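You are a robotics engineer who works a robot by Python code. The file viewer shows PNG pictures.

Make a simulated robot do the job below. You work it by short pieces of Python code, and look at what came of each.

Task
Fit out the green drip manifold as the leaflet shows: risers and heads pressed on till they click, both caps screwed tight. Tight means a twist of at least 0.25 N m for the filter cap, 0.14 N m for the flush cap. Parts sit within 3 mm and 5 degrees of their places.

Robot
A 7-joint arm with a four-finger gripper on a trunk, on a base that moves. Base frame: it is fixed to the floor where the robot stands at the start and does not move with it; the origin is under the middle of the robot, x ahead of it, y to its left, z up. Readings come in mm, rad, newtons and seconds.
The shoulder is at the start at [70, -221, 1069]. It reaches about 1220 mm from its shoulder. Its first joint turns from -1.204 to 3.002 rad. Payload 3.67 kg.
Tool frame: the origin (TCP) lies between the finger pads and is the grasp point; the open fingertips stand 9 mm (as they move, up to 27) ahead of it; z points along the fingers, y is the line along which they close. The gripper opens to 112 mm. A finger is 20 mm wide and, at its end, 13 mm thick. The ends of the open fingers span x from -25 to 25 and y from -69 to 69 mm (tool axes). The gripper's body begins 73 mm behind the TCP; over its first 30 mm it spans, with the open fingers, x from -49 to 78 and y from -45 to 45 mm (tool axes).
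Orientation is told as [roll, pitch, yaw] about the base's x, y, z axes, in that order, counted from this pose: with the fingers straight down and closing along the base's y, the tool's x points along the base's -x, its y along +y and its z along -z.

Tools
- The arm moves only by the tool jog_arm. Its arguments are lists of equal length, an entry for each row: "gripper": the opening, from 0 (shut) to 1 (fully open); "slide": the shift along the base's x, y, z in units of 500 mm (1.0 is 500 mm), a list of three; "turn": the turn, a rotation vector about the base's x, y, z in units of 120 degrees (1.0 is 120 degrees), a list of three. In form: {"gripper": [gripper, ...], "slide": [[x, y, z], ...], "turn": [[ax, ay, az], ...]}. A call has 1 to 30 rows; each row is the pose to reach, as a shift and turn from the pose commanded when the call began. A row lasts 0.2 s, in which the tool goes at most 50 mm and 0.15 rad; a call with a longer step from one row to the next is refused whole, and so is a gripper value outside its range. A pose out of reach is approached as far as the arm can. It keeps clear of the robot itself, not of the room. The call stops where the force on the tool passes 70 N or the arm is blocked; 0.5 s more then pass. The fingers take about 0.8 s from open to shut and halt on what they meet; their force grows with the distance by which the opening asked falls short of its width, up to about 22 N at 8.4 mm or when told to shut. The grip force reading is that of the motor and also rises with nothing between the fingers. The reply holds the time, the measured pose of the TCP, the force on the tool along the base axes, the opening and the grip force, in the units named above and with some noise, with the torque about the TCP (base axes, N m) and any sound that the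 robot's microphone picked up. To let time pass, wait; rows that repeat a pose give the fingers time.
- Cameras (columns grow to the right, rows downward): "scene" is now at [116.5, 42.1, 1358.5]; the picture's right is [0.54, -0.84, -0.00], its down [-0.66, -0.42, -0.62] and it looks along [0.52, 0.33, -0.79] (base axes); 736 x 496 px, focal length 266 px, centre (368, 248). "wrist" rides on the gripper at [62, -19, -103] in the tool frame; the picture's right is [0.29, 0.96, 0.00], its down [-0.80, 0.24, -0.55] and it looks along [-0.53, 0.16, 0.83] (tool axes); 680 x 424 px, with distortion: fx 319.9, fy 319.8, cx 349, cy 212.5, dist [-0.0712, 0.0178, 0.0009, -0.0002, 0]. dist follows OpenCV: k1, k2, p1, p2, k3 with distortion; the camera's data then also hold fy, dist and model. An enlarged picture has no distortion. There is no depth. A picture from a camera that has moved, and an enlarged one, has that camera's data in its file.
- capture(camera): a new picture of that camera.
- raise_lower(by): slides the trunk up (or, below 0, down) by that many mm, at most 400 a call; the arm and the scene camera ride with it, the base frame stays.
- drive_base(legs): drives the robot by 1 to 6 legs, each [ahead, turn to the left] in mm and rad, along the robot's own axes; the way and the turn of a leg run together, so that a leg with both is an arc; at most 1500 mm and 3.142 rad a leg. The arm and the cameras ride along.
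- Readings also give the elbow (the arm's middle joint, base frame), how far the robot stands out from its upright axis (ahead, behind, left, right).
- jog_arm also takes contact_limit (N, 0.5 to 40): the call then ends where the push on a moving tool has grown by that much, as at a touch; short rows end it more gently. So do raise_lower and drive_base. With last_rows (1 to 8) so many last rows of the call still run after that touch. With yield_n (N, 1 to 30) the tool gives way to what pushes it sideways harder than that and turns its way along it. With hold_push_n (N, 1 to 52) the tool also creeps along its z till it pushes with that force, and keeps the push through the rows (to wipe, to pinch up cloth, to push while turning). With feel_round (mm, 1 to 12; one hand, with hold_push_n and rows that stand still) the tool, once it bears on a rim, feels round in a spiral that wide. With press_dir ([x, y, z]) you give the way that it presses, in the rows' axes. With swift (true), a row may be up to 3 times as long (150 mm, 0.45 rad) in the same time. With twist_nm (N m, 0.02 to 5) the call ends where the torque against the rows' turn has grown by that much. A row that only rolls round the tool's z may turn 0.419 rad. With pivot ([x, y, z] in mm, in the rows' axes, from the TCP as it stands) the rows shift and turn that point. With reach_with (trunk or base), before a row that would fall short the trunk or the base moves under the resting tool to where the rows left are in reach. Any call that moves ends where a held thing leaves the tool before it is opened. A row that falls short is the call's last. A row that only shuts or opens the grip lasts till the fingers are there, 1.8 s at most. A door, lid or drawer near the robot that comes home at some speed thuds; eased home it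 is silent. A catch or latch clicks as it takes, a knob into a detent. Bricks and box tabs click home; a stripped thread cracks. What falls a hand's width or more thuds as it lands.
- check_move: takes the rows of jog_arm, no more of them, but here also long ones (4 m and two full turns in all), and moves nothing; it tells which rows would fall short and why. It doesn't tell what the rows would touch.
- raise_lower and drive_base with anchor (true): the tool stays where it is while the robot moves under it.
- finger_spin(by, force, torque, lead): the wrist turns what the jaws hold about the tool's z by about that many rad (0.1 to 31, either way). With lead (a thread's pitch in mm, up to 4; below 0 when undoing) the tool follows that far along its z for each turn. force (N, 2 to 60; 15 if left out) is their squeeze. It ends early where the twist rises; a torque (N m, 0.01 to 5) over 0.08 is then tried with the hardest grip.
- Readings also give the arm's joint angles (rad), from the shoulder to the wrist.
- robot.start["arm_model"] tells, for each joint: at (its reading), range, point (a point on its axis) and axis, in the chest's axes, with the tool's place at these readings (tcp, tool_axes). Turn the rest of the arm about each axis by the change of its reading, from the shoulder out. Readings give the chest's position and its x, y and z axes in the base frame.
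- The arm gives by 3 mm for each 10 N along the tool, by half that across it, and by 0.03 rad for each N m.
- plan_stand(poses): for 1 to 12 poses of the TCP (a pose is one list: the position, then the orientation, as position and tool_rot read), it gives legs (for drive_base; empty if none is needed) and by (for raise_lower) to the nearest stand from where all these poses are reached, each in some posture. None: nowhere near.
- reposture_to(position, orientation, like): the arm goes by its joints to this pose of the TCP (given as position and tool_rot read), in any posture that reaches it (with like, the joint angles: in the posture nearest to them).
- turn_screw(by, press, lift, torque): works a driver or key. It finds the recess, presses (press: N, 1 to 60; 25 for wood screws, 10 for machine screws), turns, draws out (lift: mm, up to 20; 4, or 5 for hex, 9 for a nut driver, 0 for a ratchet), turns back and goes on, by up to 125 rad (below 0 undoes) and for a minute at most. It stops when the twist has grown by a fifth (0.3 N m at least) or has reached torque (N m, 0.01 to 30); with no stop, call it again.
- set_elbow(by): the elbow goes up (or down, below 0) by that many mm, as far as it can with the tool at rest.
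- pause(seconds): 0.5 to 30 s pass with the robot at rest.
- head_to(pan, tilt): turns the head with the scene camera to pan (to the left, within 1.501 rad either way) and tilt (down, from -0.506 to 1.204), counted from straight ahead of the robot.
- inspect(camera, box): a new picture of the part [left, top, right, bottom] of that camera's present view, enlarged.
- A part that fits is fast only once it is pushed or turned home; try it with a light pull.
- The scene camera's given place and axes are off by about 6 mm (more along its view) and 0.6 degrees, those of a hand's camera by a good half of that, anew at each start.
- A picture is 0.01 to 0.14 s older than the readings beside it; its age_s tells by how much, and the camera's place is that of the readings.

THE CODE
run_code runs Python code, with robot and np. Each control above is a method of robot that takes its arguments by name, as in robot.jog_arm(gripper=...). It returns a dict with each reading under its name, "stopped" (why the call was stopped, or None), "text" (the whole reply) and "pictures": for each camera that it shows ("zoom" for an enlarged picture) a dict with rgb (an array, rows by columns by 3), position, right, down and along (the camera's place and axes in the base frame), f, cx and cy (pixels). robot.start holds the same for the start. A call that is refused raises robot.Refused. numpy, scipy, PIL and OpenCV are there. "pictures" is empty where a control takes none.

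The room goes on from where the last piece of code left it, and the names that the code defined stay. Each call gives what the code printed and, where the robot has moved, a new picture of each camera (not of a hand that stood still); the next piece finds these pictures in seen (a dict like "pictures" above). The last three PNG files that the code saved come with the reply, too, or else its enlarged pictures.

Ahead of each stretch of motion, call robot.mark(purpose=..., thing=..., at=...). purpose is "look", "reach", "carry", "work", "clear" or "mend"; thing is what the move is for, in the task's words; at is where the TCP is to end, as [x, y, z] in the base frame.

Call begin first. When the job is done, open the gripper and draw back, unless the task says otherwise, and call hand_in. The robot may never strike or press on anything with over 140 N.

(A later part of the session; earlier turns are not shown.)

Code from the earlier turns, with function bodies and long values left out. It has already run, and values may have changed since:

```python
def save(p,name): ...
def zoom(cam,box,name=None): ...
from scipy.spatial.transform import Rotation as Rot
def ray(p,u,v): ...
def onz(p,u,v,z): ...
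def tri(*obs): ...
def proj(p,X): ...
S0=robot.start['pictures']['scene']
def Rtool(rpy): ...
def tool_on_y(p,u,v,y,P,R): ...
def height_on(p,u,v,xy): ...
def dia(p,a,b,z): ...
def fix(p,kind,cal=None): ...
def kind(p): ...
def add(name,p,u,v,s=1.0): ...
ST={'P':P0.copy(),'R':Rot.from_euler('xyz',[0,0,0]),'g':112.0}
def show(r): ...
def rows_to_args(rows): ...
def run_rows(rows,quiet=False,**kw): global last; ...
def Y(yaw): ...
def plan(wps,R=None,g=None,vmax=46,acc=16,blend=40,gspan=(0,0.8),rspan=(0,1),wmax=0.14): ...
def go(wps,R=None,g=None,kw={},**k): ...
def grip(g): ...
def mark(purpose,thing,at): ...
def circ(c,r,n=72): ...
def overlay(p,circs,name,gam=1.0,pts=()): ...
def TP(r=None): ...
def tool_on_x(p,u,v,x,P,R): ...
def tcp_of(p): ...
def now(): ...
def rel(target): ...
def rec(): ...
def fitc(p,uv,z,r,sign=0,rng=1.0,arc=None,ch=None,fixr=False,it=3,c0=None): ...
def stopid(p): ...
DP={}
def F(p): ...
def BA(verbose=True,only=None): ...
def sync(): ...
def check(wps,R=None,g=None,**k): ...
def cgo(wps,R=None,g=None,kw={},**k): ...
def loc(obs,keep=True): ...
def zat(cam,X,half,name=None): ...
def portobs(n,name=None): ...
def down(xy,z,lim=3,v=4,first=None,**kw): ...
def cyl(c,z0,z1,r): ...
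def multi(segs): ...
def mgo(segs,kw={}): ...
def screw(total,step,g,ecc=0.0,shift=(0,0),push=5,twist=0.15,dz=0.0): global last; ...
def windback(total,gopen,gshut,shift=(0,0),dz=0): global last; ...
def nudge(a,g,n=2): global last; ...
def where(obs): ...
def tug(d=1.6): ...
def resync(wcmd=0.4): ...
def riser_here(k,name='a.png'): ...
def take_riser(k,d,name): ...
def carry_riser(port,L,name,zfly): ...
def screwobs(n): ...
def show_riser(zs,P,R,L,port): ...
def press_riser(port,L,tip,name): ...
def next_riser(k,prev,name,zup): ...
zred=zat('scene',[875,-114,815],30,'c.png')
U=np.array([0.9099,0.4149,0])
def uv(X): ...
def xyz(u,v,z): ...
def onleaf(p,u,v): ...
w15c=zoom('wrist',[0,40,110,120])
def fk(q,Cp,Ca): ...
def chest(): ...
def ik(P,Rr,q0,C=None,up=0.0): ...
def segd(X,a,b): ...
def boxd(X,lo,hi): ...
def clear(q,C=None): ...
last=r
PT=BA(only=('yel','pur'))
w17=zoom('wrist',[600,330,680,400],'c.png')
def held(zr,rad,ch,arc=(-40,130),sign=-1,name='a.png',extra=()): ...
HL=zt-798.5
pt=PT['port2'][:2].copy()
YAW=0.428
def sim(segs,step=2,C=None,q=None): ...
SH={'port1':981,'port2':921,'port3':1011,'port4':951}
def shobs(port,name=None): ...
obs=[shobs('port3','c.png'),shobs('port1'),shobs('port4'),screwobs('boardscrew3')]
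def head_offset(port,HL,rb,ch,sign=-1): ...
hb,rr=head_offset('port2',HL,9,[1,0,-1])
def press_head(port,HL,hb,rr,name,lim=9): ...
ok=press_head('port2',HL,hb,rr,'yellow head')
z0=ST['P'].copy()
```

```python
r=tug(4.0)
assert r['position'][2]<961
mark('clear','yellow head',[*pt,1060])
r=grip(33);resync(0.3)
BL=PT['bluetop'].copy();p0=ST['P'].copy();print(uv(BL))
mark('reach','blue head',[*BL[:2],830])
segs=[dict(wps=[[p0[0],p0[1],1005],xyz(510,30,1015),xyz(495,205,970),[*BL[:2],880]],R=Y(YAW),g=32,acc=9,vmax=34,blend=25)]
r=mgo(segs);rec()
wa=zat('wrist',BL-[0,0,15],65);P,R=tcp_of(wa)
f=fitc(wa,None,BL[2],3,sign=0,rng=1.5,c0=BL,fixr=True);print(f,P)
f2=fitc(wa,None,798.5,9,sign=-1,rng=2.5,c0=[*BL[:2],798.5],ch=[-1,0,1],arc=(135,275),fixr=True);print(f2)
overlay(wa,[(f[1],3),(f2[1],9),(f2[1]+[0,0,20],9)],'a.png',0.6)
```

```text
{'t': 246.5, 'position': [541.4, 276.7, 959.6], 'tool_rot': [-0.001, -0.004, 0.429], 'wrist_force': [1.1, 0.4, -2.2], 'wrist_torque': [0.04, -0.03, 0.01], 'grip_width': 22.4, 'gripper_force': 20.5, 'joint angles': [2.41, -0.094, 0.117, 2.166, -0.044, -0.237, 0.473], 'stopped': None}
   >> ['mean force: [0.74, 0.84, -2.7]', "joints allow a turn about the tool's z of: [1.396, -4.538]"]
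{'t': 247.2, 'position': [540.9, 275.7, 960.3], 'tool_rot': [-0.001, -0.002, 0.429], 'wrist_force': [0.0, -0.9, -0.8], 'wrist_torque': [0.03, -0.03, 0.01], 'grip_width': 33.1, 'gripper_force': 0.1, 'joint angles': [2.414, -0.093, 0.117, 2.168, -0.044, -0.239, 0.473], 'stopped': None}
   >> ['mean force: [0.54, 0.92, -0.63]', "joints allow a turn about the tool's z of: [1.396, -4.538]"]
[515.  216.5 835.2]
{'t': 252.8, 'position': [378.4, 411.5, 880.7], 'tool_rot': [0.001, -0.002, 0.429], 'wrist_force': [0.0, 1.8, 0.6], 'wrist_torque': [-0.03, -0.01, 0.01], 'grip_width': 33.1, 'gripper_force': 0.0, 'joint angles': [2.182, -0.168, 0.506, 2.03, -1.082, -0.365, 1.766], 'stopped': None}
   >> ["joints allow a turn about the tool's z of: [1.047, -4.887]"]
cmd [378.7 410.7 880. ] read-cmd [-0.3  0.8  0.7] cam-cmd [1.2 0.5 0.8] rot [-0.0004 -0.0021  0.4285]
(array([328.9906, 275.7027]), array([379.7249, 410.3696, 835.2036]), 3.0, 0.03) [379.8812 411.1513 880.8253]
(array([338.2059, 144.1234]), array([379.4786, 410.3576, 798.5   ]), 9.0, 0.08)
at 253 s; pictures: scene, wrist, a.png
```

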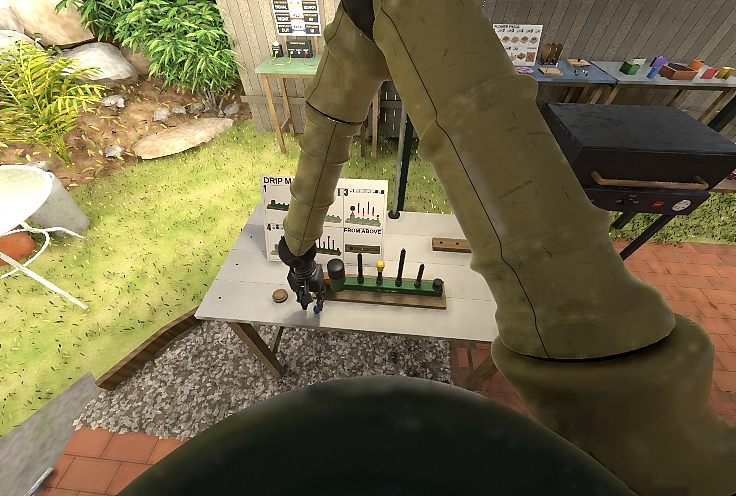

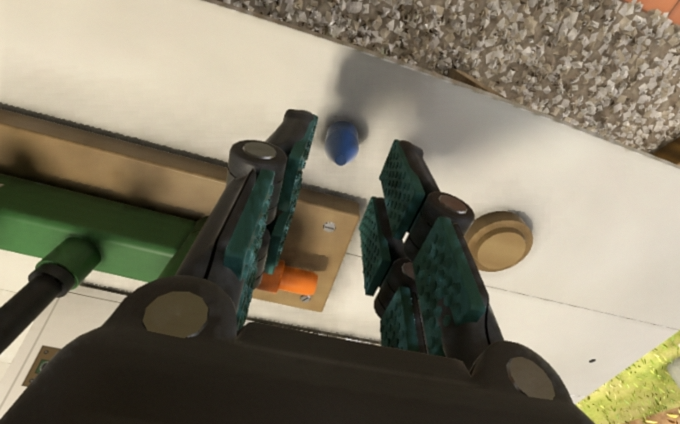

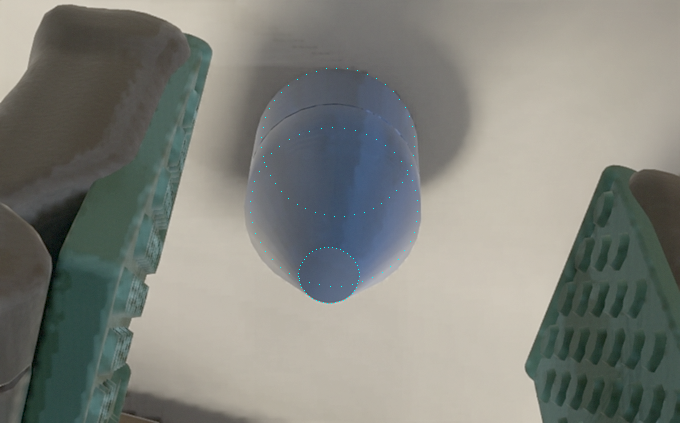

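```python
d=(f[1][:2]+f2[1][:2])/2-P[:2];resync(0.2)
tg=[*(ST['P'][:2]+d),830]
r=cgo([[*tg[:2],865],tg],g=29,vmax=13,acc=5,blend=5)
r=grip(4);rec()
assert 13<r['grip_width']<19
zt=(now()[0][2]+r['position'][2]+ST['P'][2])/3;HL=zt-798.5;print(HL)
pt=PT['port1'][:2].copy()
mark('carry','blue head',[*pt,981+HL])
segs=[dict(wps=[[*tg[:2],960],xyz(535,115,1050),[*pt,1052]],acc=9,vmax=36,blend=40),dict(wps=[[*pt,991+HL+7]],vmax=10,acc=5)]
sim(segs)
r=mgo(segs);rec()
obs=[shobs('port3','c.png'),shobs('port4'),screwobs('boardscrew3')]
loc(obs,keep=False)
hb,rr=head_offset('port1',HL,9,[-1,0,1])
```

```text
{'t': 254.4, 'position': [378.3, 410.6, 829.3], 'tool_rot': [0.0, -0.002, 0.431], 'wrist_force': [1.1, -0.5, -0.2], 'wrist_torque': [-0.01, -0.03, -0.01], 'grip_width': 30.5, 'gripper_force': 0.1, 'joint angles': [2.117, -0.255, 0.428, 1.99, -1.101, -0.269, 1.803], 'stopped': None}
   >> ["joints allow a turn about the tool's z of: [0.698, -4.887]"]
{'t': 255.2, 'position': [378.5, 410.7, 829.2], 'tool_rot': [0.0, -0.002, 0.431], 'wrist_force': [0.7, 0.0, 0.7], 'wrist_torque': [0.02, 0.0, -0.01], 'grip_width': 15.6, 'gripper_force': 21.6, 'joint angles': [2.117, -0.255, 0.428, 1.99, -1.101, -0.269, 1.803], 'stopped': None}
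   >> ['mean force: [-0.1, -0.42, 0.12]', "joints allow a turn about the tool's z of: [0.698, -4.887]"]
cmd [378.8 410.4 830. ] read-cmd [-0.3  0.3 -0.8] cam-cmd [ 1.  -0.4 -0.6] rot [-0.0006 -0.0021  0.4291]
31.039768852753127
{'leaf': ('fing', 154, array([ 606.8,   86.6, 1029. ])), 'pole': ('body', 326, array([ 606.8,   86.6, 1049.8])), 'lamp': ('elb', 106, array([521.1, 185.2, 987.6]))} elbow max 1644.9 [ 2.38  0.27  0.5   2.12 -0.99 -0.64  1.39]
{'t': 259.4, 'position': [517.8, 329.3, 1029.8], 'tool_rot': [0.0, -0.002, 0.431], 'wrist_force': [0.4, -0.3, 0.1], 'wrist_torque': [-0.02, 0.01, 0.03], 'grip_width': 15.6, 'gripper_force': 21.7, 'joint angles': [2.374, 0.281, 0.511, 2.119, -1.007, -0.654, 1.395], 'stopped': None}
   >> ["joints allow a turn about the tool's z of: [2.618, -4.538]"]
cmd [ 516.1  330.6 1029. ] read-cmd [ 1.7 -1.3  0.8] cam-cmd [ 0.2 -1.5 -0.8] rot [-0.0003 -0.0016  0.4289]
port3 (array([ 564.8966,  220.0266, 1010.8   ]), 7.0, 0.02)
port4 (array([589.7211, 165.3153, 950.8   ]), 7.0, 0.01)
boardscrew3 (array([424.6586, 440.0684, 817.5681]), 3.57, 0.04)
loc [ 517.42  330.14 1028.06] cmd [ 516.14  330.58 1029.04] res [ 0.2  0.1 -0.1 -0.2 -0.2  0.2]
tcp [ 517.42  330.14 1028.06] head bottom (array([517.0768, 330.0377, 997.0186]), 9.0, 0.05) [ 0.42  0.06 31.04] riser (array([515.9503, 330.6433, 980.8   ]), 7.0, 0.04) [516.1422 330.5785 980.8   ]
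at 259 s; pictures: scene, wrist, c.png, a.png, b.png
```

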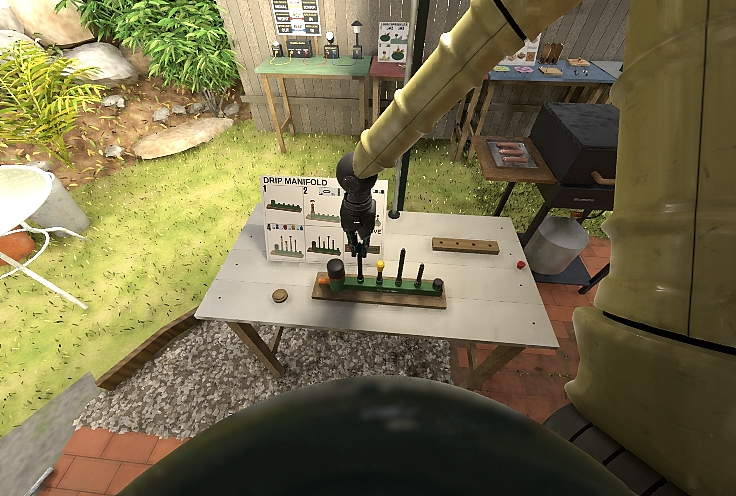

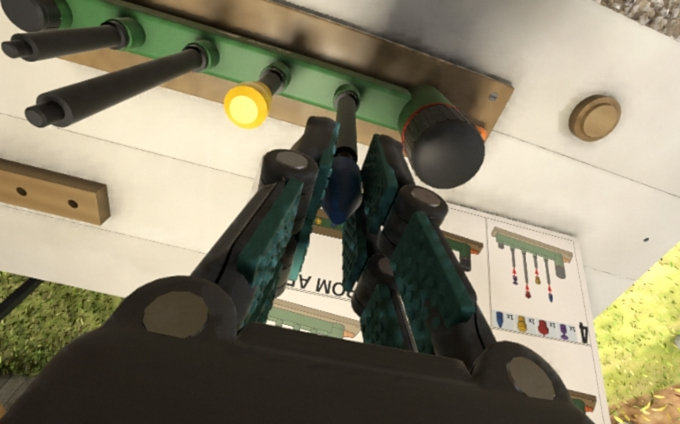

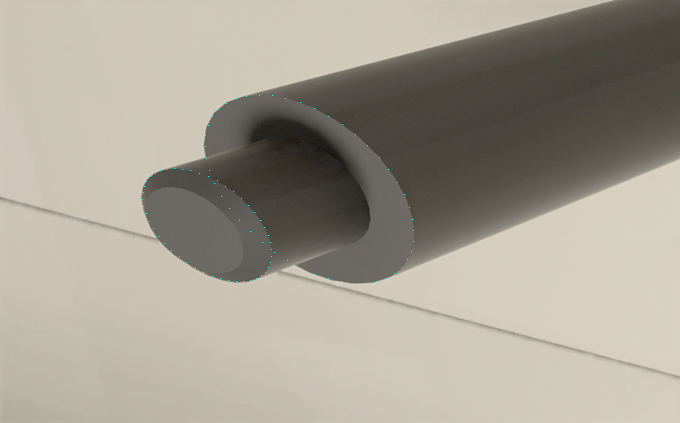

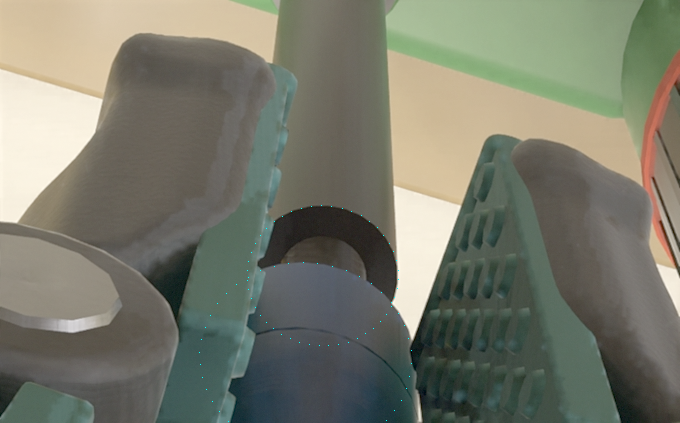

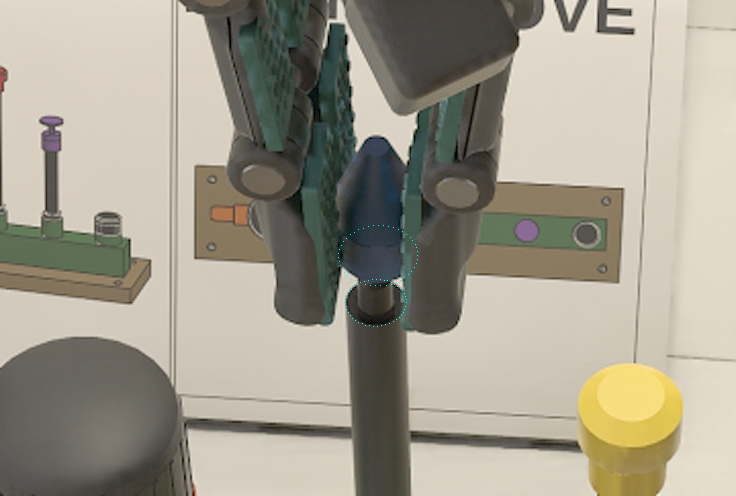

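```python
def press_head(port,HL,hb,rr,name,lim=16):
    c=ST['P'][:2]+rr[:2]-hb[:2];zf=ST['P'][2]-(hb[2]-rr[2])
    mark('work',name,[*PT[port][:2],zf])
    r=down(c,zf-4.5,lim,2.0,first=ST['P'][2]-2);rec();print('seat z',zf)
    if 'snap' in r['text']:
        tug(1.5+0.3*max(0,r['wrist_force'][2])+(0 if r['stopped'] else 0.8));return True
    return False
ok=press_head('port1',HL,hb,rr,'blue head');print(ok)
zs=zat('scene',[*pt,1000],30,'b.png')
RD=PT['redtip'];overlay(zred,cyl(RD,798.5,810.5,9)+cyl(RD,812,821,12.5),'a.png',0.8)
print(fitc(w15c,None,821,12.5,sign=-1,rng=4,c0=[*RD[:2],821],ch=[1,-1,0]))
```

```text
{'t': 262.1, 'position': [516.0, 331.4, 1011.3], 'tool_rot': [-0.001, -0.003, 0.429], 'wrist_force': [4.1, -2.8, 10.4], 'wrist_torque': [-0.07, -0.12, 0.01], 'grip_width': 15.6, 'gripper_force': 22.1, 'joint angles': [2.353, 0.251, 0.494, 2.114, -1.021, -0.616, 1.414], 'stopped': None}
   >> ["joints allow a turn about the tool's z of: [2.618, -4.538]", 'heard: snap']
cmd [ 515.   331.2 1008.3] read-cmd [1.  0.2 3. ] cam-cmd [1.1 0.2 2.4] rot [-0.0019 -0.0035  0.4274]
seat z 1012.8211439678809
{'t': 263.0, 'position': [516.1, 331.1, 1011.5], 'tool_rot': [-0.001, -0.002, 0.429], 'wrist_force': [3.1, -0.1, -7.1], 'wrist_torque': [-0.03, -0.03, 0.01], 'grip_width': 15.6, 'gripper_force': 22.1, 'joint angles': [2.354, 0.258, 0.497, 2.117, -1.026, -0.623, 1.415], 'stopped': None}
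   >> ['mean force: [2.61, 0.03, -5.27]', "joints allow a turn about the tool's z of: [2.618, -4.538]"]
True
(array([244.8095, 214.6488]), array([ 875.7584, -112.0073,  821.    ]), 12.88, 0.01)
at 263 s; pictures: scene, wrist, b.png, a.png
```

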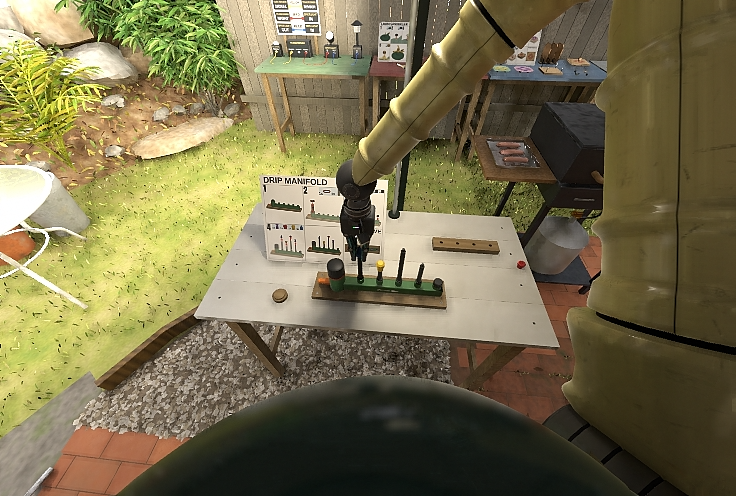

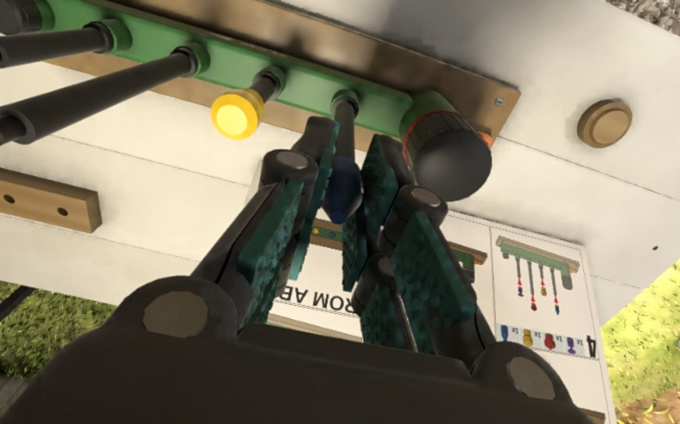

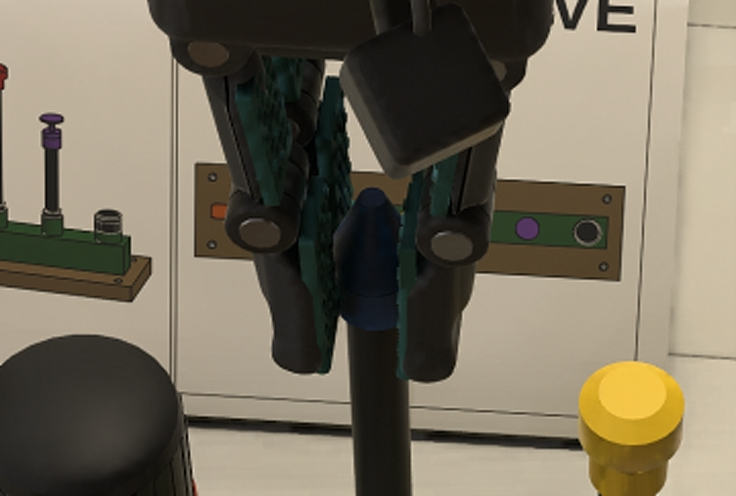

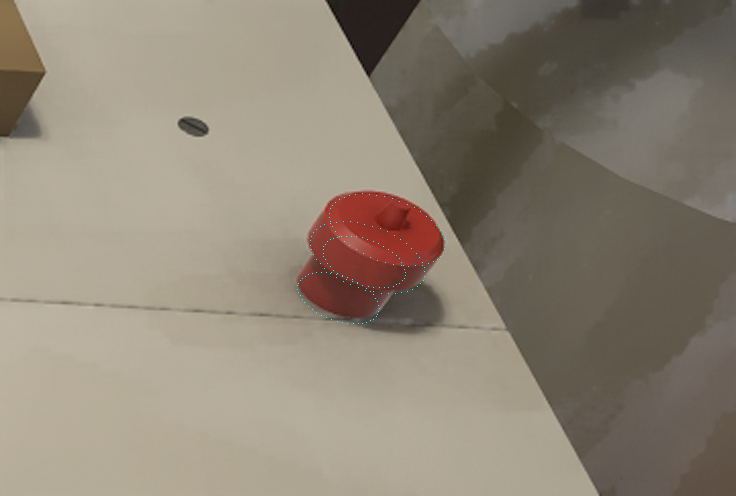

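```python
mark('clear','blue head',[*pt,1075])
r=grip(30);resync(0.3)
RD=np.array([876,-113,821.]);p0=ST['P'].copy()
mark('reach','red head',[*RD[:2],835])
segs=[dict(wps=[[p0[0],p0[1],1085],xyz(680,-100,1060),[*RD[:2],920],[*RD[:2],875]],R=Y(YAW),g=38,acc=10,vmax=42,blend=28,gspan=(0.2,0.6))]
sim(segs)
r=mgo(segs);rec()
wa=zat('wrist',RD,65);P,R=tcp_of(wa)
f=fitc(wa,None,821,13,sign=-1,rng=3,c0=RD,ch=[1,-1,0],arc=(-60,110));print(f,P)
overlay(wa,cyl(f[1],812,821,f[2]),'a.png',0.7)
```

```text
{'t': 264.4, 'position': [515.1, 329.9, 1011.2], 'tool_rot': [-0.002, -0.003, 0.428], 'wrist_force': [-0.2, 0.0, 0.8], 'wrist_torque': [-0.05, -0.03, 0.02], 'grip_width': 29.4, 'gripper_force': 0.1, 'joint angles': [2.354, 0.26, 0.496, 2.117, -1.026, -0.62, 1.414], 'stopped': None}
   >> ['mean force: [0.17, 0.03, 0.43]', "joints allow a turn about the tool's z of: [2.618, -4.538]"]
{'leaf': ('fing', 129, array([ 659.5,  -47.9, 1067. ])), 'pole': ('body', 252, array([ 684.8, -124.7, 1050.6])), 'lamp': ('elb', 127, array([ 606.2,   86.9, 1017.5]))} elbow max 1632.5 [ 2.45  1.1  -0.04  1.74 -1.23 -0.77  0.47]
{'t': 269.1, 'position': [875.5, -112.4, 876.9], 'tool_rot': [0.0, 0.001, 0.428], 'wrist_force': [0.1, 0.2, -1.4], 'wrist_torque': [0.01, 0.01, 0.0], 'grip_width': 38.8, 'gripper_force': 0.1, 'joint angles': [2.45, 1.107, -0.035, 1.742, -1.241, -0.782, 0.473], 'stopped': None}
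   >> ["joints allow a turn about the tool's z of: [4.363, -3.491]"]
cmd [ 876. -113.  875.] read-cmd [-0.5  0.6  1.9] cam-cmd [-1.   1.6  1.1] rot [0.0009 0.0031 0.4294]
(array([345.6155, 209.9055]), array([ 875.6438, -112.9199,  821.    ]), 12.81, 0.0) [ 875.0001 -111.4128  876.1255]
at 269 s; pictures: scene, wrist, a.png
```

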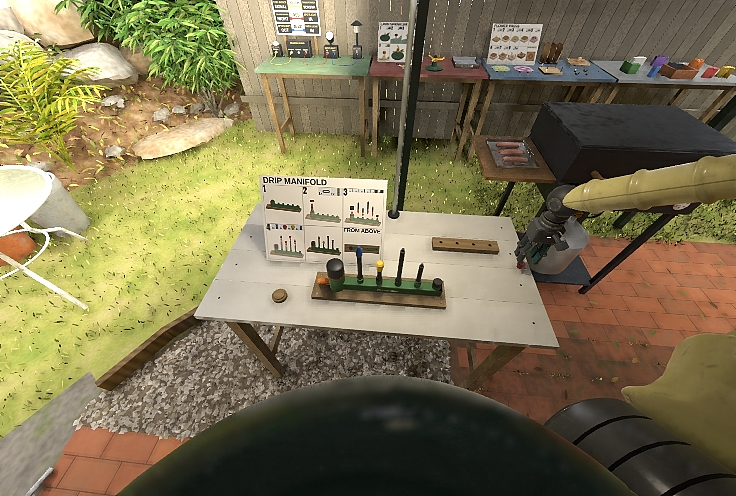

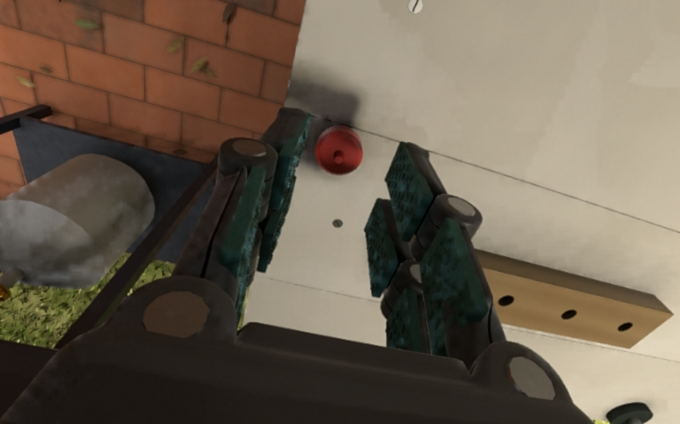

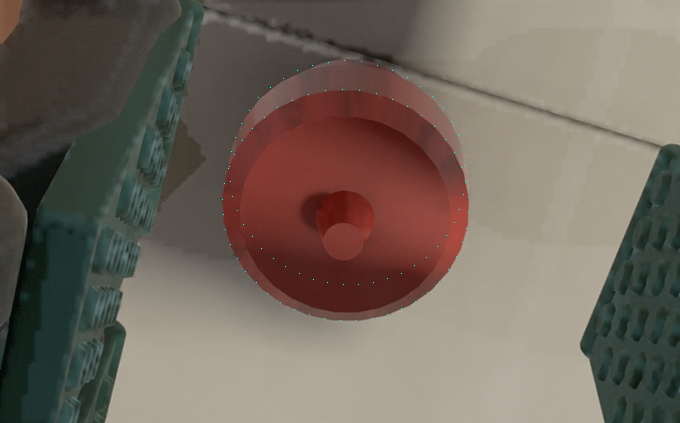

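```python
d=f[1][:2]-P[:2]+0.4*U[:2];resync(0.1)
tg=[*(ST['P'][:2]+d),834]
r=cgo([[*tg[:2],862],tg],g=35,vmax=12,acc=5,blend=5)
r=grip(12);rec()
assert 21<r['grip_width']<27
zt=(now()[0][2]+r['position'][2]+ST['P'][2])/3;HL=zt-798.5;print(HL)
t=held(zt-820.3,13,[1,-1,0],arc=(-30,80),extra=[(9,13),(21.8,9)],name='c.png')
pt=PT['port3'][:2].copy()
mark('carry','red head',[*pt,1011+HL])
segs=[dict(wps=[[*tg[:2],930],xyz(635,-110,1085),[*pt,1086]],acc=9,vmax=40,blend=40),dict(wps=[[*pt,1021+HL+7]],vmax=10,acc=5)]
sim(segs)
r=mgo(segs);rec()
obs=[shobs('port4'),screwobs('boardscrew2'),screwobs('boardscrew3')]
loc(obs,keep=False)
hb,rr=head_offset('port3',HL,9,[1,-1,0])
t=held(zt-820.3,13,[1,-1,0],arc=(-30,80),extra=[(9,13),(21.8,9)],name='c.png')
```

```text
{'t': 270.5, 'position': [876.9, -115.2, 834.4], 'tool_rot': [-0.006, -0.003, 0.429], 'wrist_force': [0.5, -0.2, 0.2], 'wrist_torque': [0.02, -0.03, -0.01], 'grip_width': 35.9, 'gripper_force': 0.0, 'joint angles': [2.32, 1.105, 0.021, 1.709, -1.264, -0.716, 0.489], 'stopped': None}
   >> ["joints allow a turn about the tool's z of: [4.363, -3.491]"]
{'t': 271.3, 'position': [877.2, -115.2, 834.6], 'tool_rot': [-0.006, -0.001, 0.429], 'wrist_force': [-0.1, -0.9, -0.6], 'wrist_torque': [0.01, 0.04, 0.01], 'grip_width': 24.2, 'gripper_force': 21.3, 'joint angles': [2.321, 1.105, 0.019, 1.707, -1.262, -0.717, 0.487], 'stopped': None}
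   >> ['mean force: [0.32, 0.0, -0.15]', "joints allow a turn about the tool's z of: [4.363, -3.491]"]
cmd [ 876.3 -113.4  834. ] read-cmd [ 0.9 -1.8  0.6] cam-cmd [ 0.1 -0.5 -0.6] rot [-0.0047 -0.0021  0.4286]
35.51380118517136
held (array([ 877.6612, -113.5506,  819.7276]), 12.88, 0.04) [-1.19 -0.16 13.72]
{'leaf': ('fing', 172, array([ 606.7,  -33.5, 1065.3])), 'pole': ('body', 296, array([ 654.3, -169.6, 1059.1])), 'lamp': ('elb', 192, array([ 606.7,  -33.5, 1065.3]))} elbow max 1647.2 [ 2.53  0.48  0.37  2.24 -1.05 -0.7   1.26]
{'t': 276.4, 'position': [566.2, 220.8, 1063.3], 'tool_rot': [-0.006, -0.001, 0.429], 'wrist_force': [-0.4, 1.1, -0.8], 'wrist_torque': [-0.01, 0.0, 0.02], 'grip_width': 24.2, 'gripper_force': 21.2, 'joint angles': [2.525, 0.489, 0.374, 2.238, -1.065, -0.712, 1.272], 'stopped': None}
   >> ["joints allow a turn about the tool's z of: [3.142, -4.363]"]
cmd [ 565.9  221.2 1063.5] read-cmd [ 0.3 -0.4 -0.2] cam-cmd [ 0.8  0.6 -1.5] rot [-0.0048 -0.0008  0.4304]
port4 (array([590.8761, 167.3585, 950.8   ]), 7.0, 0.02)
boardscrew2 (array([655.6176, 111.1971, 817.539 ]), 3.57, 0.0)
boardscrew3 (array([425.8123, 441.6122, 817.5681]), 3.59, 0.06)
loc [ 566.57  220.97 1062.19] cmd [ 565.87  221.19 1063.51] res [ 0.1 -0.8 -0.3  0.6  0.1  0.4]
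tcp [ 566.57  220.97 1062.19] head bottom (array([ 567.6996,  221.2263, 1026.6734]), 9.0, 0.04) [-1.09 -0.07 35.52] riser (array([ 566.162,  221.27 , 1010.8  ]), 7.0, 0.02) [ 565.8696  221.1907 1010.8   ]
held (array([ 567.9776,  221.5939, 1048.4734]), 12.52, 0.05) [-1.52  0.04 13.72]
at 276 s; pictures: scene, wrist, a.png, b.png, c.png
```

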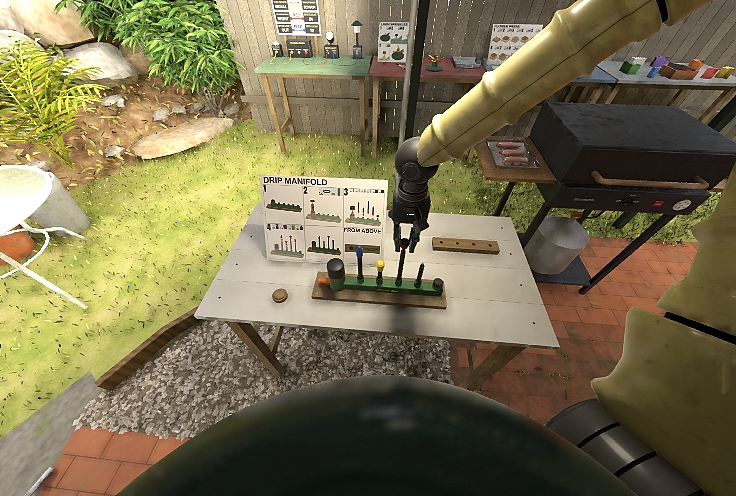

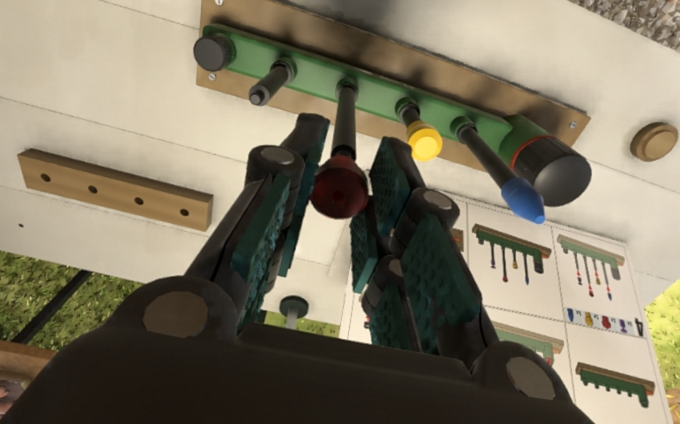

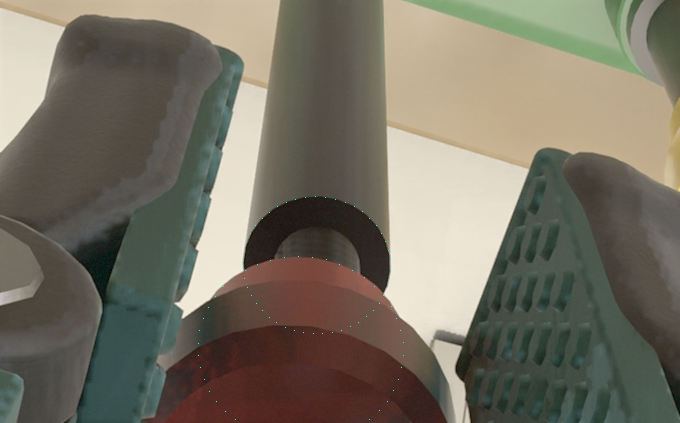

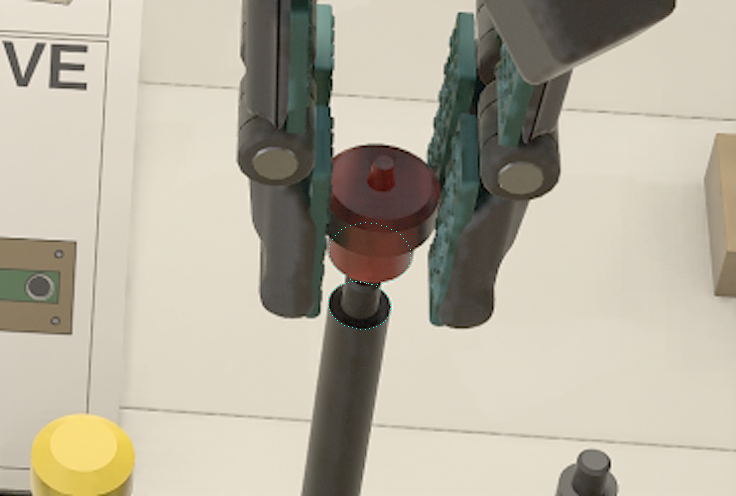

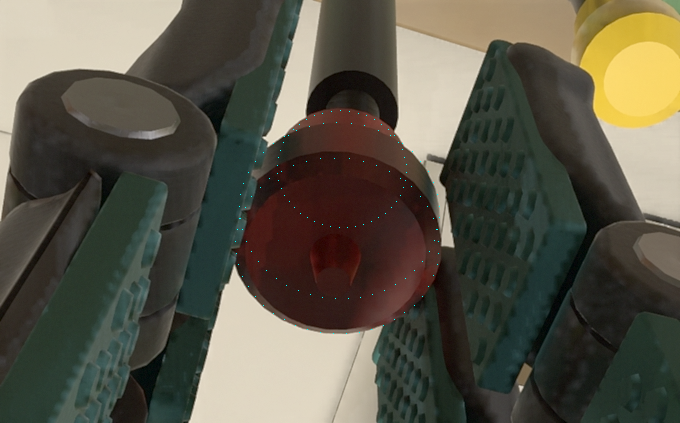

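```python
ok=press_head('port3',HL,hb,rr,'red head');print(ok)
zs=zat('scene',[*pt,1020],30,'b.png')
PT2=BA(only=('pur',));PT.update(PT2);PU=PT['purtop'].copy();print(uv(PU))
overlay(w17,cyl(PU,798.5,816.5,9)+cyl(PU,PU[2]-2,PU[2],11),'a.png',0.7)
Sx=robot.capture(camera='scene')['pictures']['scene']
for q in [(80,335),(200,262),(275,338),(78,257),(76,188)]: print(uv(onz(F(S0),*q,0)))
```

```text
{'t': 279.2, 'position': [563.6, 220.2, 1045.7], 'tool_rot': [-0.004, -0.003, 0.429], 'wrist_force': [0.2, 0.0, 7.4], 'wrist_torque': [-0.02, 0.02, 0.0], 'grip_width': 24.2, 'gripper_force': 22.0, 'joint angles': [2.494, 0.476, 0.367, 2.239, -1.101, -0.682, 1.302], 'stopped': None}
   >> ["joints allow a turn about the tool's z of: [3.142, -4.363]", 'heard: snap']
cmd [ 564.3  221.2 1043.1] read-cmd [-0.7 -1.   2.6] cam-cmd [0.4 0.  2.2] rot [-0.0035 -0.0039  0.4274]
seat z 1047.6403833846034
{'t': 279.8, 'position': [563.6, 220.4, 1045.7], 'tool_rot': [-0.009, 0.001, 0.428], 'wrist_force': [0.5, -1.3, -5.6], 'wrist_torque': [-0.06, 0.01, 0.0], 'grip_width': 24.2, 'gripper_force': 21.7, 'joint angles': [2.496, 0.476, 0.367, 2.239, -1.096, -0.686, 1.299], 'stopped': None}
   >> ['mean force: [-0.29, -0.65, -3.78]', "joints allow a turn about the tool's z of: [3.142, -4.363]"]
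True
scene [ 0.528   4.0797  6.8393 -0.0052 -0.0078 -0.0071] [1.047  1.289  0.9607 0.0018 0.0014 0.0008]
wrist [ 4.2551 -1.7701 -4.2916  0.0033  0.0004 -0.0066] [0.1789 0.3919 0.6867 0.0012 0.0008 0.0008]
rms 0.47471559991333445
purtop [682.1 775.  831.4] [0.8 1.7 1.4] [0.2, 0.7, 0.4]
[942.2 422.1 831.4]
[ 379.7 1527.1    0. ]
[ 896.6 1161.4    0. ]
[516.8 531.7   0. ]
[ 816.4 1939.4    0. ]
[1403.8 2496.1    0. ]
at 280 s; pictures: scene, wrist, b.png, a.png
```

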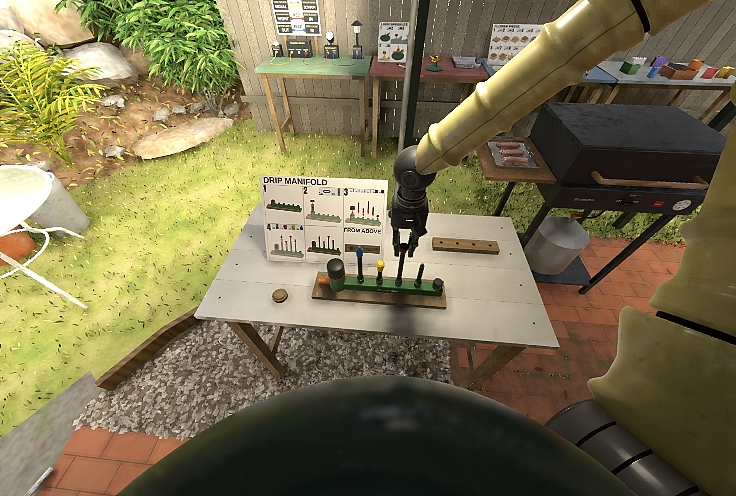

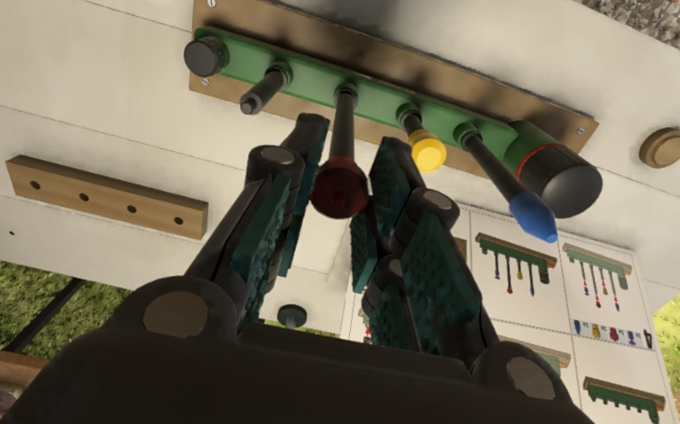

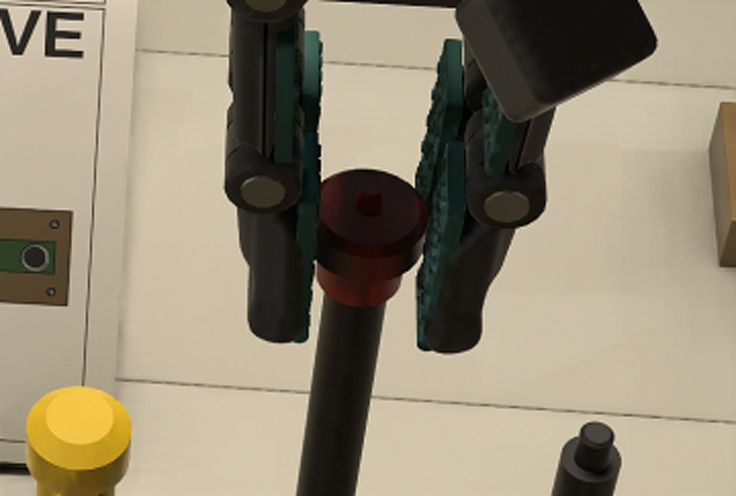

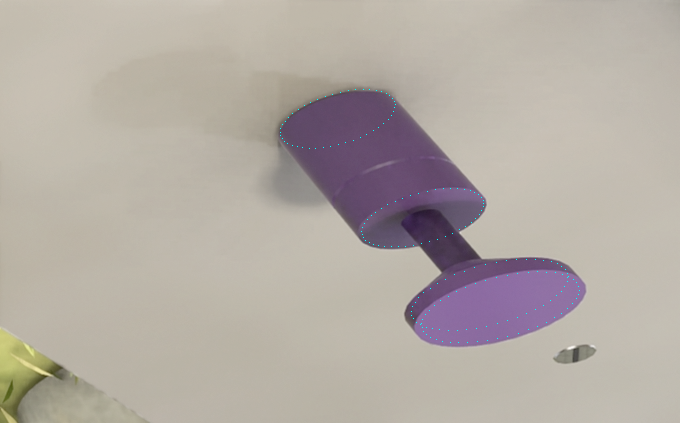

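```python
Cp,Ca=chest();h0=np.arctan2(Ca[0,1],Ca[0,0]);print(h0,Cp)
def stand(dh,d):
    h=h0+dh;return (Cp+d*np.array([np.cos(h),np.sin(h),0]),Rot.from_euler('z',h).as_matrix().T)
q1,_=ik(np.array([*pt,1130]),Y(YAW),np.array(last['joint angles']))
YP=1.75
for dh,d in[(0.6,150),(0.7,120),(0.8,100),(0.8,140),(0.9,80),(0.9,130),(1.0,60),(1.0,120),(1.0,180),(1.2,0)]:
    C=stand(dh,d);q=q1;out=[]
    for X in [xyz(700,430,1130),xyz(960,425,1125)]: q,e=ik(X,Y(YP),q,C)
    qq=q
    for X in [xyz(960,425,1000),xyz(950,423,900),xyz(942,422,831.5)]: qq,e=ik(X,Y(YP),qq,C)
    a=clear(qq,C)
    qu,e2=ik(xyz(942,422,831.5),Y(YP),qq,C,up=1);b=clear(qu,C)
    for X in [xyz(800,330,1130),xyz(700,100,1120),xyz(607,-94,1095)]: q,e3=ik(X,Y(YP),q,C)
    qh=q;q,e4=ik(xyz(607,-94,984),Y(YP),q,C)
    print(dh,d,uv(fk(q,*C)[0][1]),'nat',a[0]['leaf'],qq.round(2),'up',b[0]['leaf'],'\n     port4',round(e3,1),round(e4,1),qh.round(2),q.round(2))
```

```text
0.7086696598402429 [   1.6   -1.1 1278. ]
0.6 150 [ 311.5   27.2 1278.2] nat ('fore', 41) [ 1.93  0.76  0.46  1.51 -1.13 -0.77 -0.02] up ('fore', 36) 
     port4 47.4 42.7 [ 2.01  2.41  1.54  2.51 -1.45 -2.01 -0.28] [ 2.15  2.57  1.19  2.51 -1.8  -1.96 -0.43]
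0.7 120 [ 290.3   33.  1278.2] nat ('fore', 38) [ 1.96  0.86  0.41  1.47 -1.1  -0.79 -0.08] up ('fore', 34) 
     port4 30.0 25.6 [ 2.97  0.28 -1.37  2.51  0.3  -0.4  -2.  ] [ 2.97  0.6  -1.31  2.51  0.41 -0.07 -2.1 ]
0.8 100 [ 276.    44.2 1278.1] nat ('fore', 37) [ 2.01  0.96  0.33  1.45 -1.08 -0.79 -0.12] up ('fore', 33) 
     port4 19.1 11.7 [ 1.95  2.57  1.63  2.51 -1.51 -2.01 -0.29] [ 1.22  2.57  1.4   2.51 -1.66 -1.13 -0.3 ]
0.8 140 [ 294.8   79.4 1278.2] nat ('fore', 39) [ 2.1   1.01  0.25  1.55 -1.14 -0.76 -0.07] up ('fore', 36) 
     port4 17.2 14.0 [ 2.97  0.31 -1.61  2.51  0.49 -0.4  -2.32] [ 2.97  0.6  -1.54  2.51  1.21 -0.16 -3.  ]
0.9 80 [ 262.5   52.8 1278.2] nat ('fore', 35) [ 2.09  1.06  0.23  1.42 -1.05 -0.79 -0.16] up ('fore', 32) 
     port4 3.2 3.8 [ 2.97  0.32 -1.6   2.51  0.53 -0.37 -2.25] [ 2.97  0.6  -1.55  2.5   1.31 -0.16 -3.  ]
0.9 130 [ 281.5   99.1 1278.1] nat ('fore', 37) [ 2.15  1.24  0.31  1.54 -1.31 -0.89 -0.05] up ('fore', 35) 
     port4 85.0 0.1 [ 1.8   2.57  1.69  2.47 -1.49 -2.01 -0.23] [ 0.26  2.57  1.37  2.5  -1.37 -0.14 -0.52]
1.0 60 [ 250.    59.5 1278.2] nat ('fore', 33) [ 2.2   1.07  0.    1.4  -0.89 -0.73 -0.27] up ('fore', 30) 
     port4 0.0 2.3 [ 2.97  0.35 -1.71  2.49  0.61 -0.39 -2.32] [ 2.97  0.63 -1.66  2.48  1.32 -0.23 -3.  ]
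1.0 120 [ 267.1  117.  1278.2] nat ('fore', 36) [ 2.32  0.98 -0.28  1.53 -0.69 -0.57 -0.4 ] up ('fore', 33) 
     port4 0.0 11.7 [ 2.97  0.4  -1.88  2.47  0.72 -0.44 -2.57] [ 2.97  0.67 -1.81  2.44  1.21 -0.32 -3.  ]
1.0 180 [ 284.3  174.5 1278.2] nat ('fore', 37) [ 2.37  0.91 -0.47  1.64 -0.46 -0.44 -0.6 ] up ('fore', 36) 
     port4 0.0 22.8 [ 2.97  0.47 -2.03  2.42  0.81 -0.51 -2.79] [ 2.97  0.72 -1.94  2.38  1.12 -0.41 -3.  ]
1.2 0 [ 227.5   48.  1278.2] nat ('fore', 30) [ 2.35  1.13 -0.31  1.31 -0.65 -0.7  -0.43] up ('fore', 27) 
     port4 0.0 0.0 [ 2.97  0.41 -1.88  2.46  0.71 -0.45 -2.37] [ 2.97  0.68 -1.82  2.45  1.37 -0.34 -2.98]
at 280 s; pictures: none, as the robot has not moved
```

```python
for dh in (0.7,0.8,0.9,1.0,1.1):
    C=stand(dh,0);q=q1
    for X in [xyz(600,480,1130),xyz(800,440,1130),xyz(950,425,1122)]: q,e=ik(X,Y(YP),q,C)
    qq=q;mm=[]
    for X in [xyz(950,425,1050),xyz(950,425,980),xyz(946,423,920),xyz(942,422,875),xyz(942,422,831.5)]:
        qq,e=ik(X,Y(YP),qq,C);mm.append(clear(qq,C)[0]['leaf'])
    print(dh,uv(fk(q,*C)[0][1]),mm,qq.round(2),clear(q,C),round(e,1))
    Rb=Y(-dh)
    rows=[(np.array([*pt,1130]),Y(YAW),36)]+[(Rb.apply(X),Y(YP-dh),36) for X in(xyz(950,425,1122),xyz(942,422,831.5))]
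    print('   ',robot.check_move(**rows_to_args(rows))['text'])
```

```text
0.7 [ 223.6  -66.6 1278.2] [('fing', 48), ('body', 49), ('body', 45), ('fore', 47), ('fore', 23)] [ 1.75  0.71  0.59  1.07 -0.93 -0.93 -0.27] ({'leaf': ('fing', 54), 'pole': ('elb', 169), 'lamp': ('elb', 139)}, array([ 699.7,   32.6, 1466. ])) 0.0
    every row is in reach
0.8 [ 229.   -44.1 1278.2] [('fing', 48), ('body', 49), ('body', 45), ('fore', 48), ('fore', 26)] [ 1.81  0.84  0.51  1.14 -0.94 -0.9  -0.26] ({'leaf': ('fing', 54), 'pole': ('elb', 163), 'lamp': ('elb', 135)}, array([ 707.8,   29.1, 1470.8])) 0.0
    every row is in reach
0.9 [ 232.1  -21.1 1278.2] [('fing', 48), ('body', 49), ('body', 45), ('fore', 49), ('fore', 28)] [ 1.89  0.96  0.42  1.2  -0.95 -0.87 -0.25] ({'leaf': ('fing', 54), 'pole': ('elb', 157), 'lamp': ('elb', 137)}, array([ 714.4,   25. , 1470.5])) 0.0
    every row is in reach
1.0 [ 232.8    2.  1278.2] [('fing', 48), ('body', 49), ('body', 45), ('fore', 49), ('fore', 29)] [ 2.    1.09  0.3   1.25 -0.97 -0.86 -0.24] ({'leaf': ('fing', 54), 'pole': ('elb', 152), 'lamp': ('elb', 143)}, array([ 719. ,   20.7, 1465.4])) 0.0
    every row is in reach
1.1 [ 231.3   25.1 1278.2] [('fing', 48), ('body', 49), ('body', 45), ('fore', 49), ('fore', 30)] [ 2.18  1.17  0.06  1.29 -0.93 -0.81 -0.27] ({'leaf': ('fing', 54), 'pole': ('elb', 173), 'lamp': ('elb', 103)}, array([ 702. ,   44. , 1501.5])) 0.0
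    every row is in reach
at 280 s; pictures: scene, wrist
```

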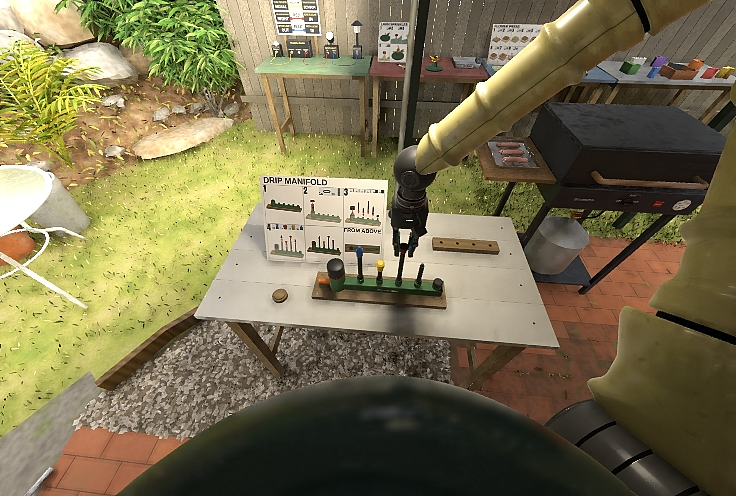

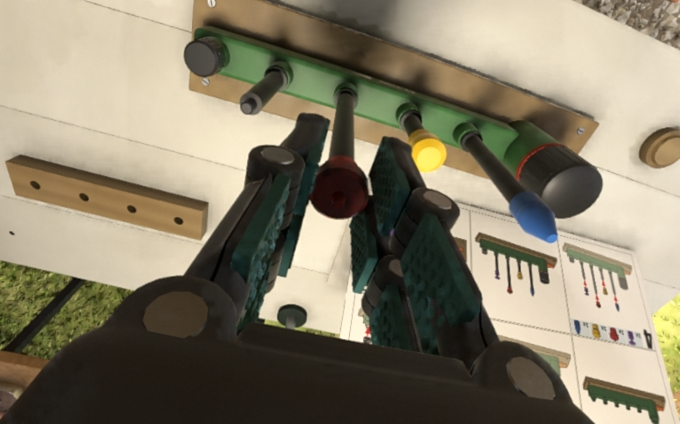

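```python
mark('clear','red head',[*pt,1125])
r=grip(36);resync(0.3)
p0=ST['P'].copy()
r=mgo([dict(wps=[[p0[0],p0[1],1125]],acc=9,vmax=30)])
mark('reach','purple head',[*PU[:2],831.5])
r=robot.drive_base(legs=[[0,0.85]]);last=r;show(r);print(r['chest position'],r['robot x, y, heading'])
assert not r['stopped']
sync()
segs=[dict(wps=[xyz(950,424,1125)],R=Y(YP),g=34,acc=11,vmax=44)]
mn=sim(segs);assert min(v[1] for v in mn.values())>20
r=mgo(segs);rec();print(clear(r['joint angles']))
```

```text
{'t': 280.9, 'position': [563.2, 220.3, 1045.5], 'tool_rot': [-0.003, -0.004, 0.431], 'wrist_force': [0.5, 0.8, -0.4], 'wrist_torque': [-0.03, 0.02, 0.01], 'grip_width': 35.9, 'gripper_force': 0.1, 'joint angles': [2.496, 0.476, 0.367, 2.239, -1.096, -0.682, 1.3], 'stopped': None}
   >> ['mean force: [-0.33, -0.16, 0.14]', "joints allow a turn about the tool's z of: [3.142, -4.363]"]
{'t': 282.7, 'position': [564.2, 220.0, 1126.5], 'tool_rot': [-0.003, -0.004, 0.431], 'wrist_force': [0.6, -0.3, 1.4], 'wrist_torque': [0.0, 0.01, 0.0], 'grip_width': 35.9, 'gripper_force': 0.0, 'joint angles': [2.618, 0.541, 0.424, 2.229, -0.972, -0.841, 1.208], 'stopped': None}
   >> ["joints allow a turn about the tool's z of: [3.142, -4.363]"]
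{'t': 285.7, 'position': [190.8, 574.6, 1127.5], 'tool_rot': [-0.005, -0.002, 1.307], 'wrist_force': [-0.5, 0.3, -1.2], 'wrist_torque': [0.02, -0.06, 0.02], 'grip_width': 35.9, 'gripper_force': 0.2, 'joint angles': [2.621, 0.541, 0.422, 2.231, -0.97, -0.841, 1.208], 'stopped': None}
[0.6, -0.4, 1278.5] [-1.2, 3.0, 1.587]
{'leaf': ('fing', 28, array([ 867.9,  427.2, 1125.4])), 'pole': ('elb', 160, array([ 950.1,  424. , 1125. ])), 'lamp': ('elb', 13, array([ 539.4,  439.8, 1126.8]))} elbow max 1652.9 [ 2.37  0.96  0.35  1.26 -0.98 -1.26 -0.23]
Traceback (most recent call last):
  File "code102", line 11, in <module>
    mn=sim(segs);assert min(v[1] for v in mn.values())>20
                        ^^^^^^^^^^^^^^^^^^^^^^^^^^^^^^^^^
AssertionError
at 286 s; pictures: scene, wrist
```

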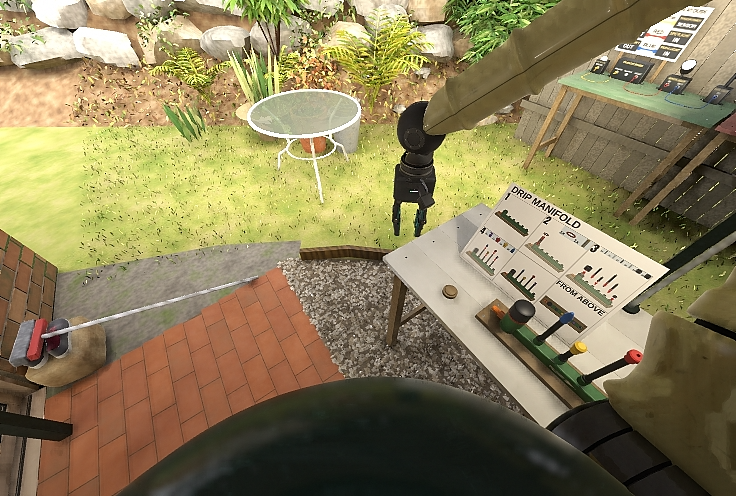

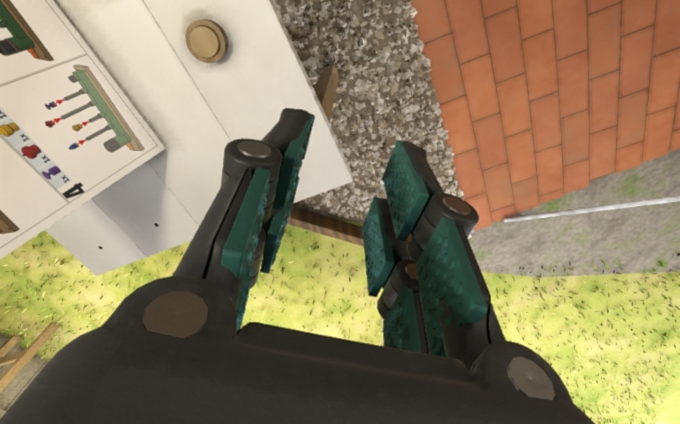

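```python
print(uv(ST['P']),clear(last['joint angles']))
for mid in ([xyz(640,590,1100),xyz(860,520,1122)],[xyz(620,520,1060),xyz(780,500,1122)],[xyz(620,560,1060),xyz(850,520,1118)],[xyz(600,450,1030),xyz(770,440,1122)]):
    segs=[dict(wps=mid+[xyz(950,424,1120)],R=Y(YP),g=34,acc=11,vmax=44,blend=80)]
    mn=sim(segs,1)
```

```text
[ 412.1  444.7 1127.4] ({'leaf': ('fing', 351), 'pole': ('elb', 357), 'lamp': ('elb', 66)}, array([ 566.5,  106.1, 1655.4]))
{'leaf': ('fing', 29, array([ 918.4,  457.8, 1120.7])), 'pole': ('elb', 153, array([ 950.1,  424. , 1120. ])), 'lamp': ('upper', 57, array([ 484.6,  490.9, 1118.7]))} elbow max 1652.5 [ 2.34  0.99  0.41  1.26 -1.03 -1.28 -0.21]
{'leaf': ('fing', 23, array([ 837.6,  474. , 1121. ])), 'pole': ('elb', 156, array([ 950.1,  424. , 1120. ])), 'lamp': ('elb', 50, array([ 489.6,  472.7, 1102.3]))} elbow max 1652.3 [ 2.35  0.98  0.38  1.26 -1.01 -1.27 -0.22]
{'leaf': ('fing', 26, array([ 914.8,  457.8, 1119.3])), 'pole': ('elb', 154, array([ 950.1,  424. , 1120. ])), 'lamp': ('elb', 59, array([ 455.9,  469. , 1113.2]))} elbow max 1652.2 [ 2.35  0.99  0.4   1.26 -1.02 -1.27 -0.21]
{'leaf': ('fing', 23, array([ 820. ,  435.5, 1120. ])), 'pole': ('elb', 160, array([ 950.1,  424. , 1120. ])), 'lamp': ('elb', 40, array([ 493.2,  447. , 1085.3]))} elbow max 1652.2 [ 2.36  0.96  0.35  1.26 -0.98 -1.25 -0.23]
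at 286 s; pictures: none, as the robot has not moved
```

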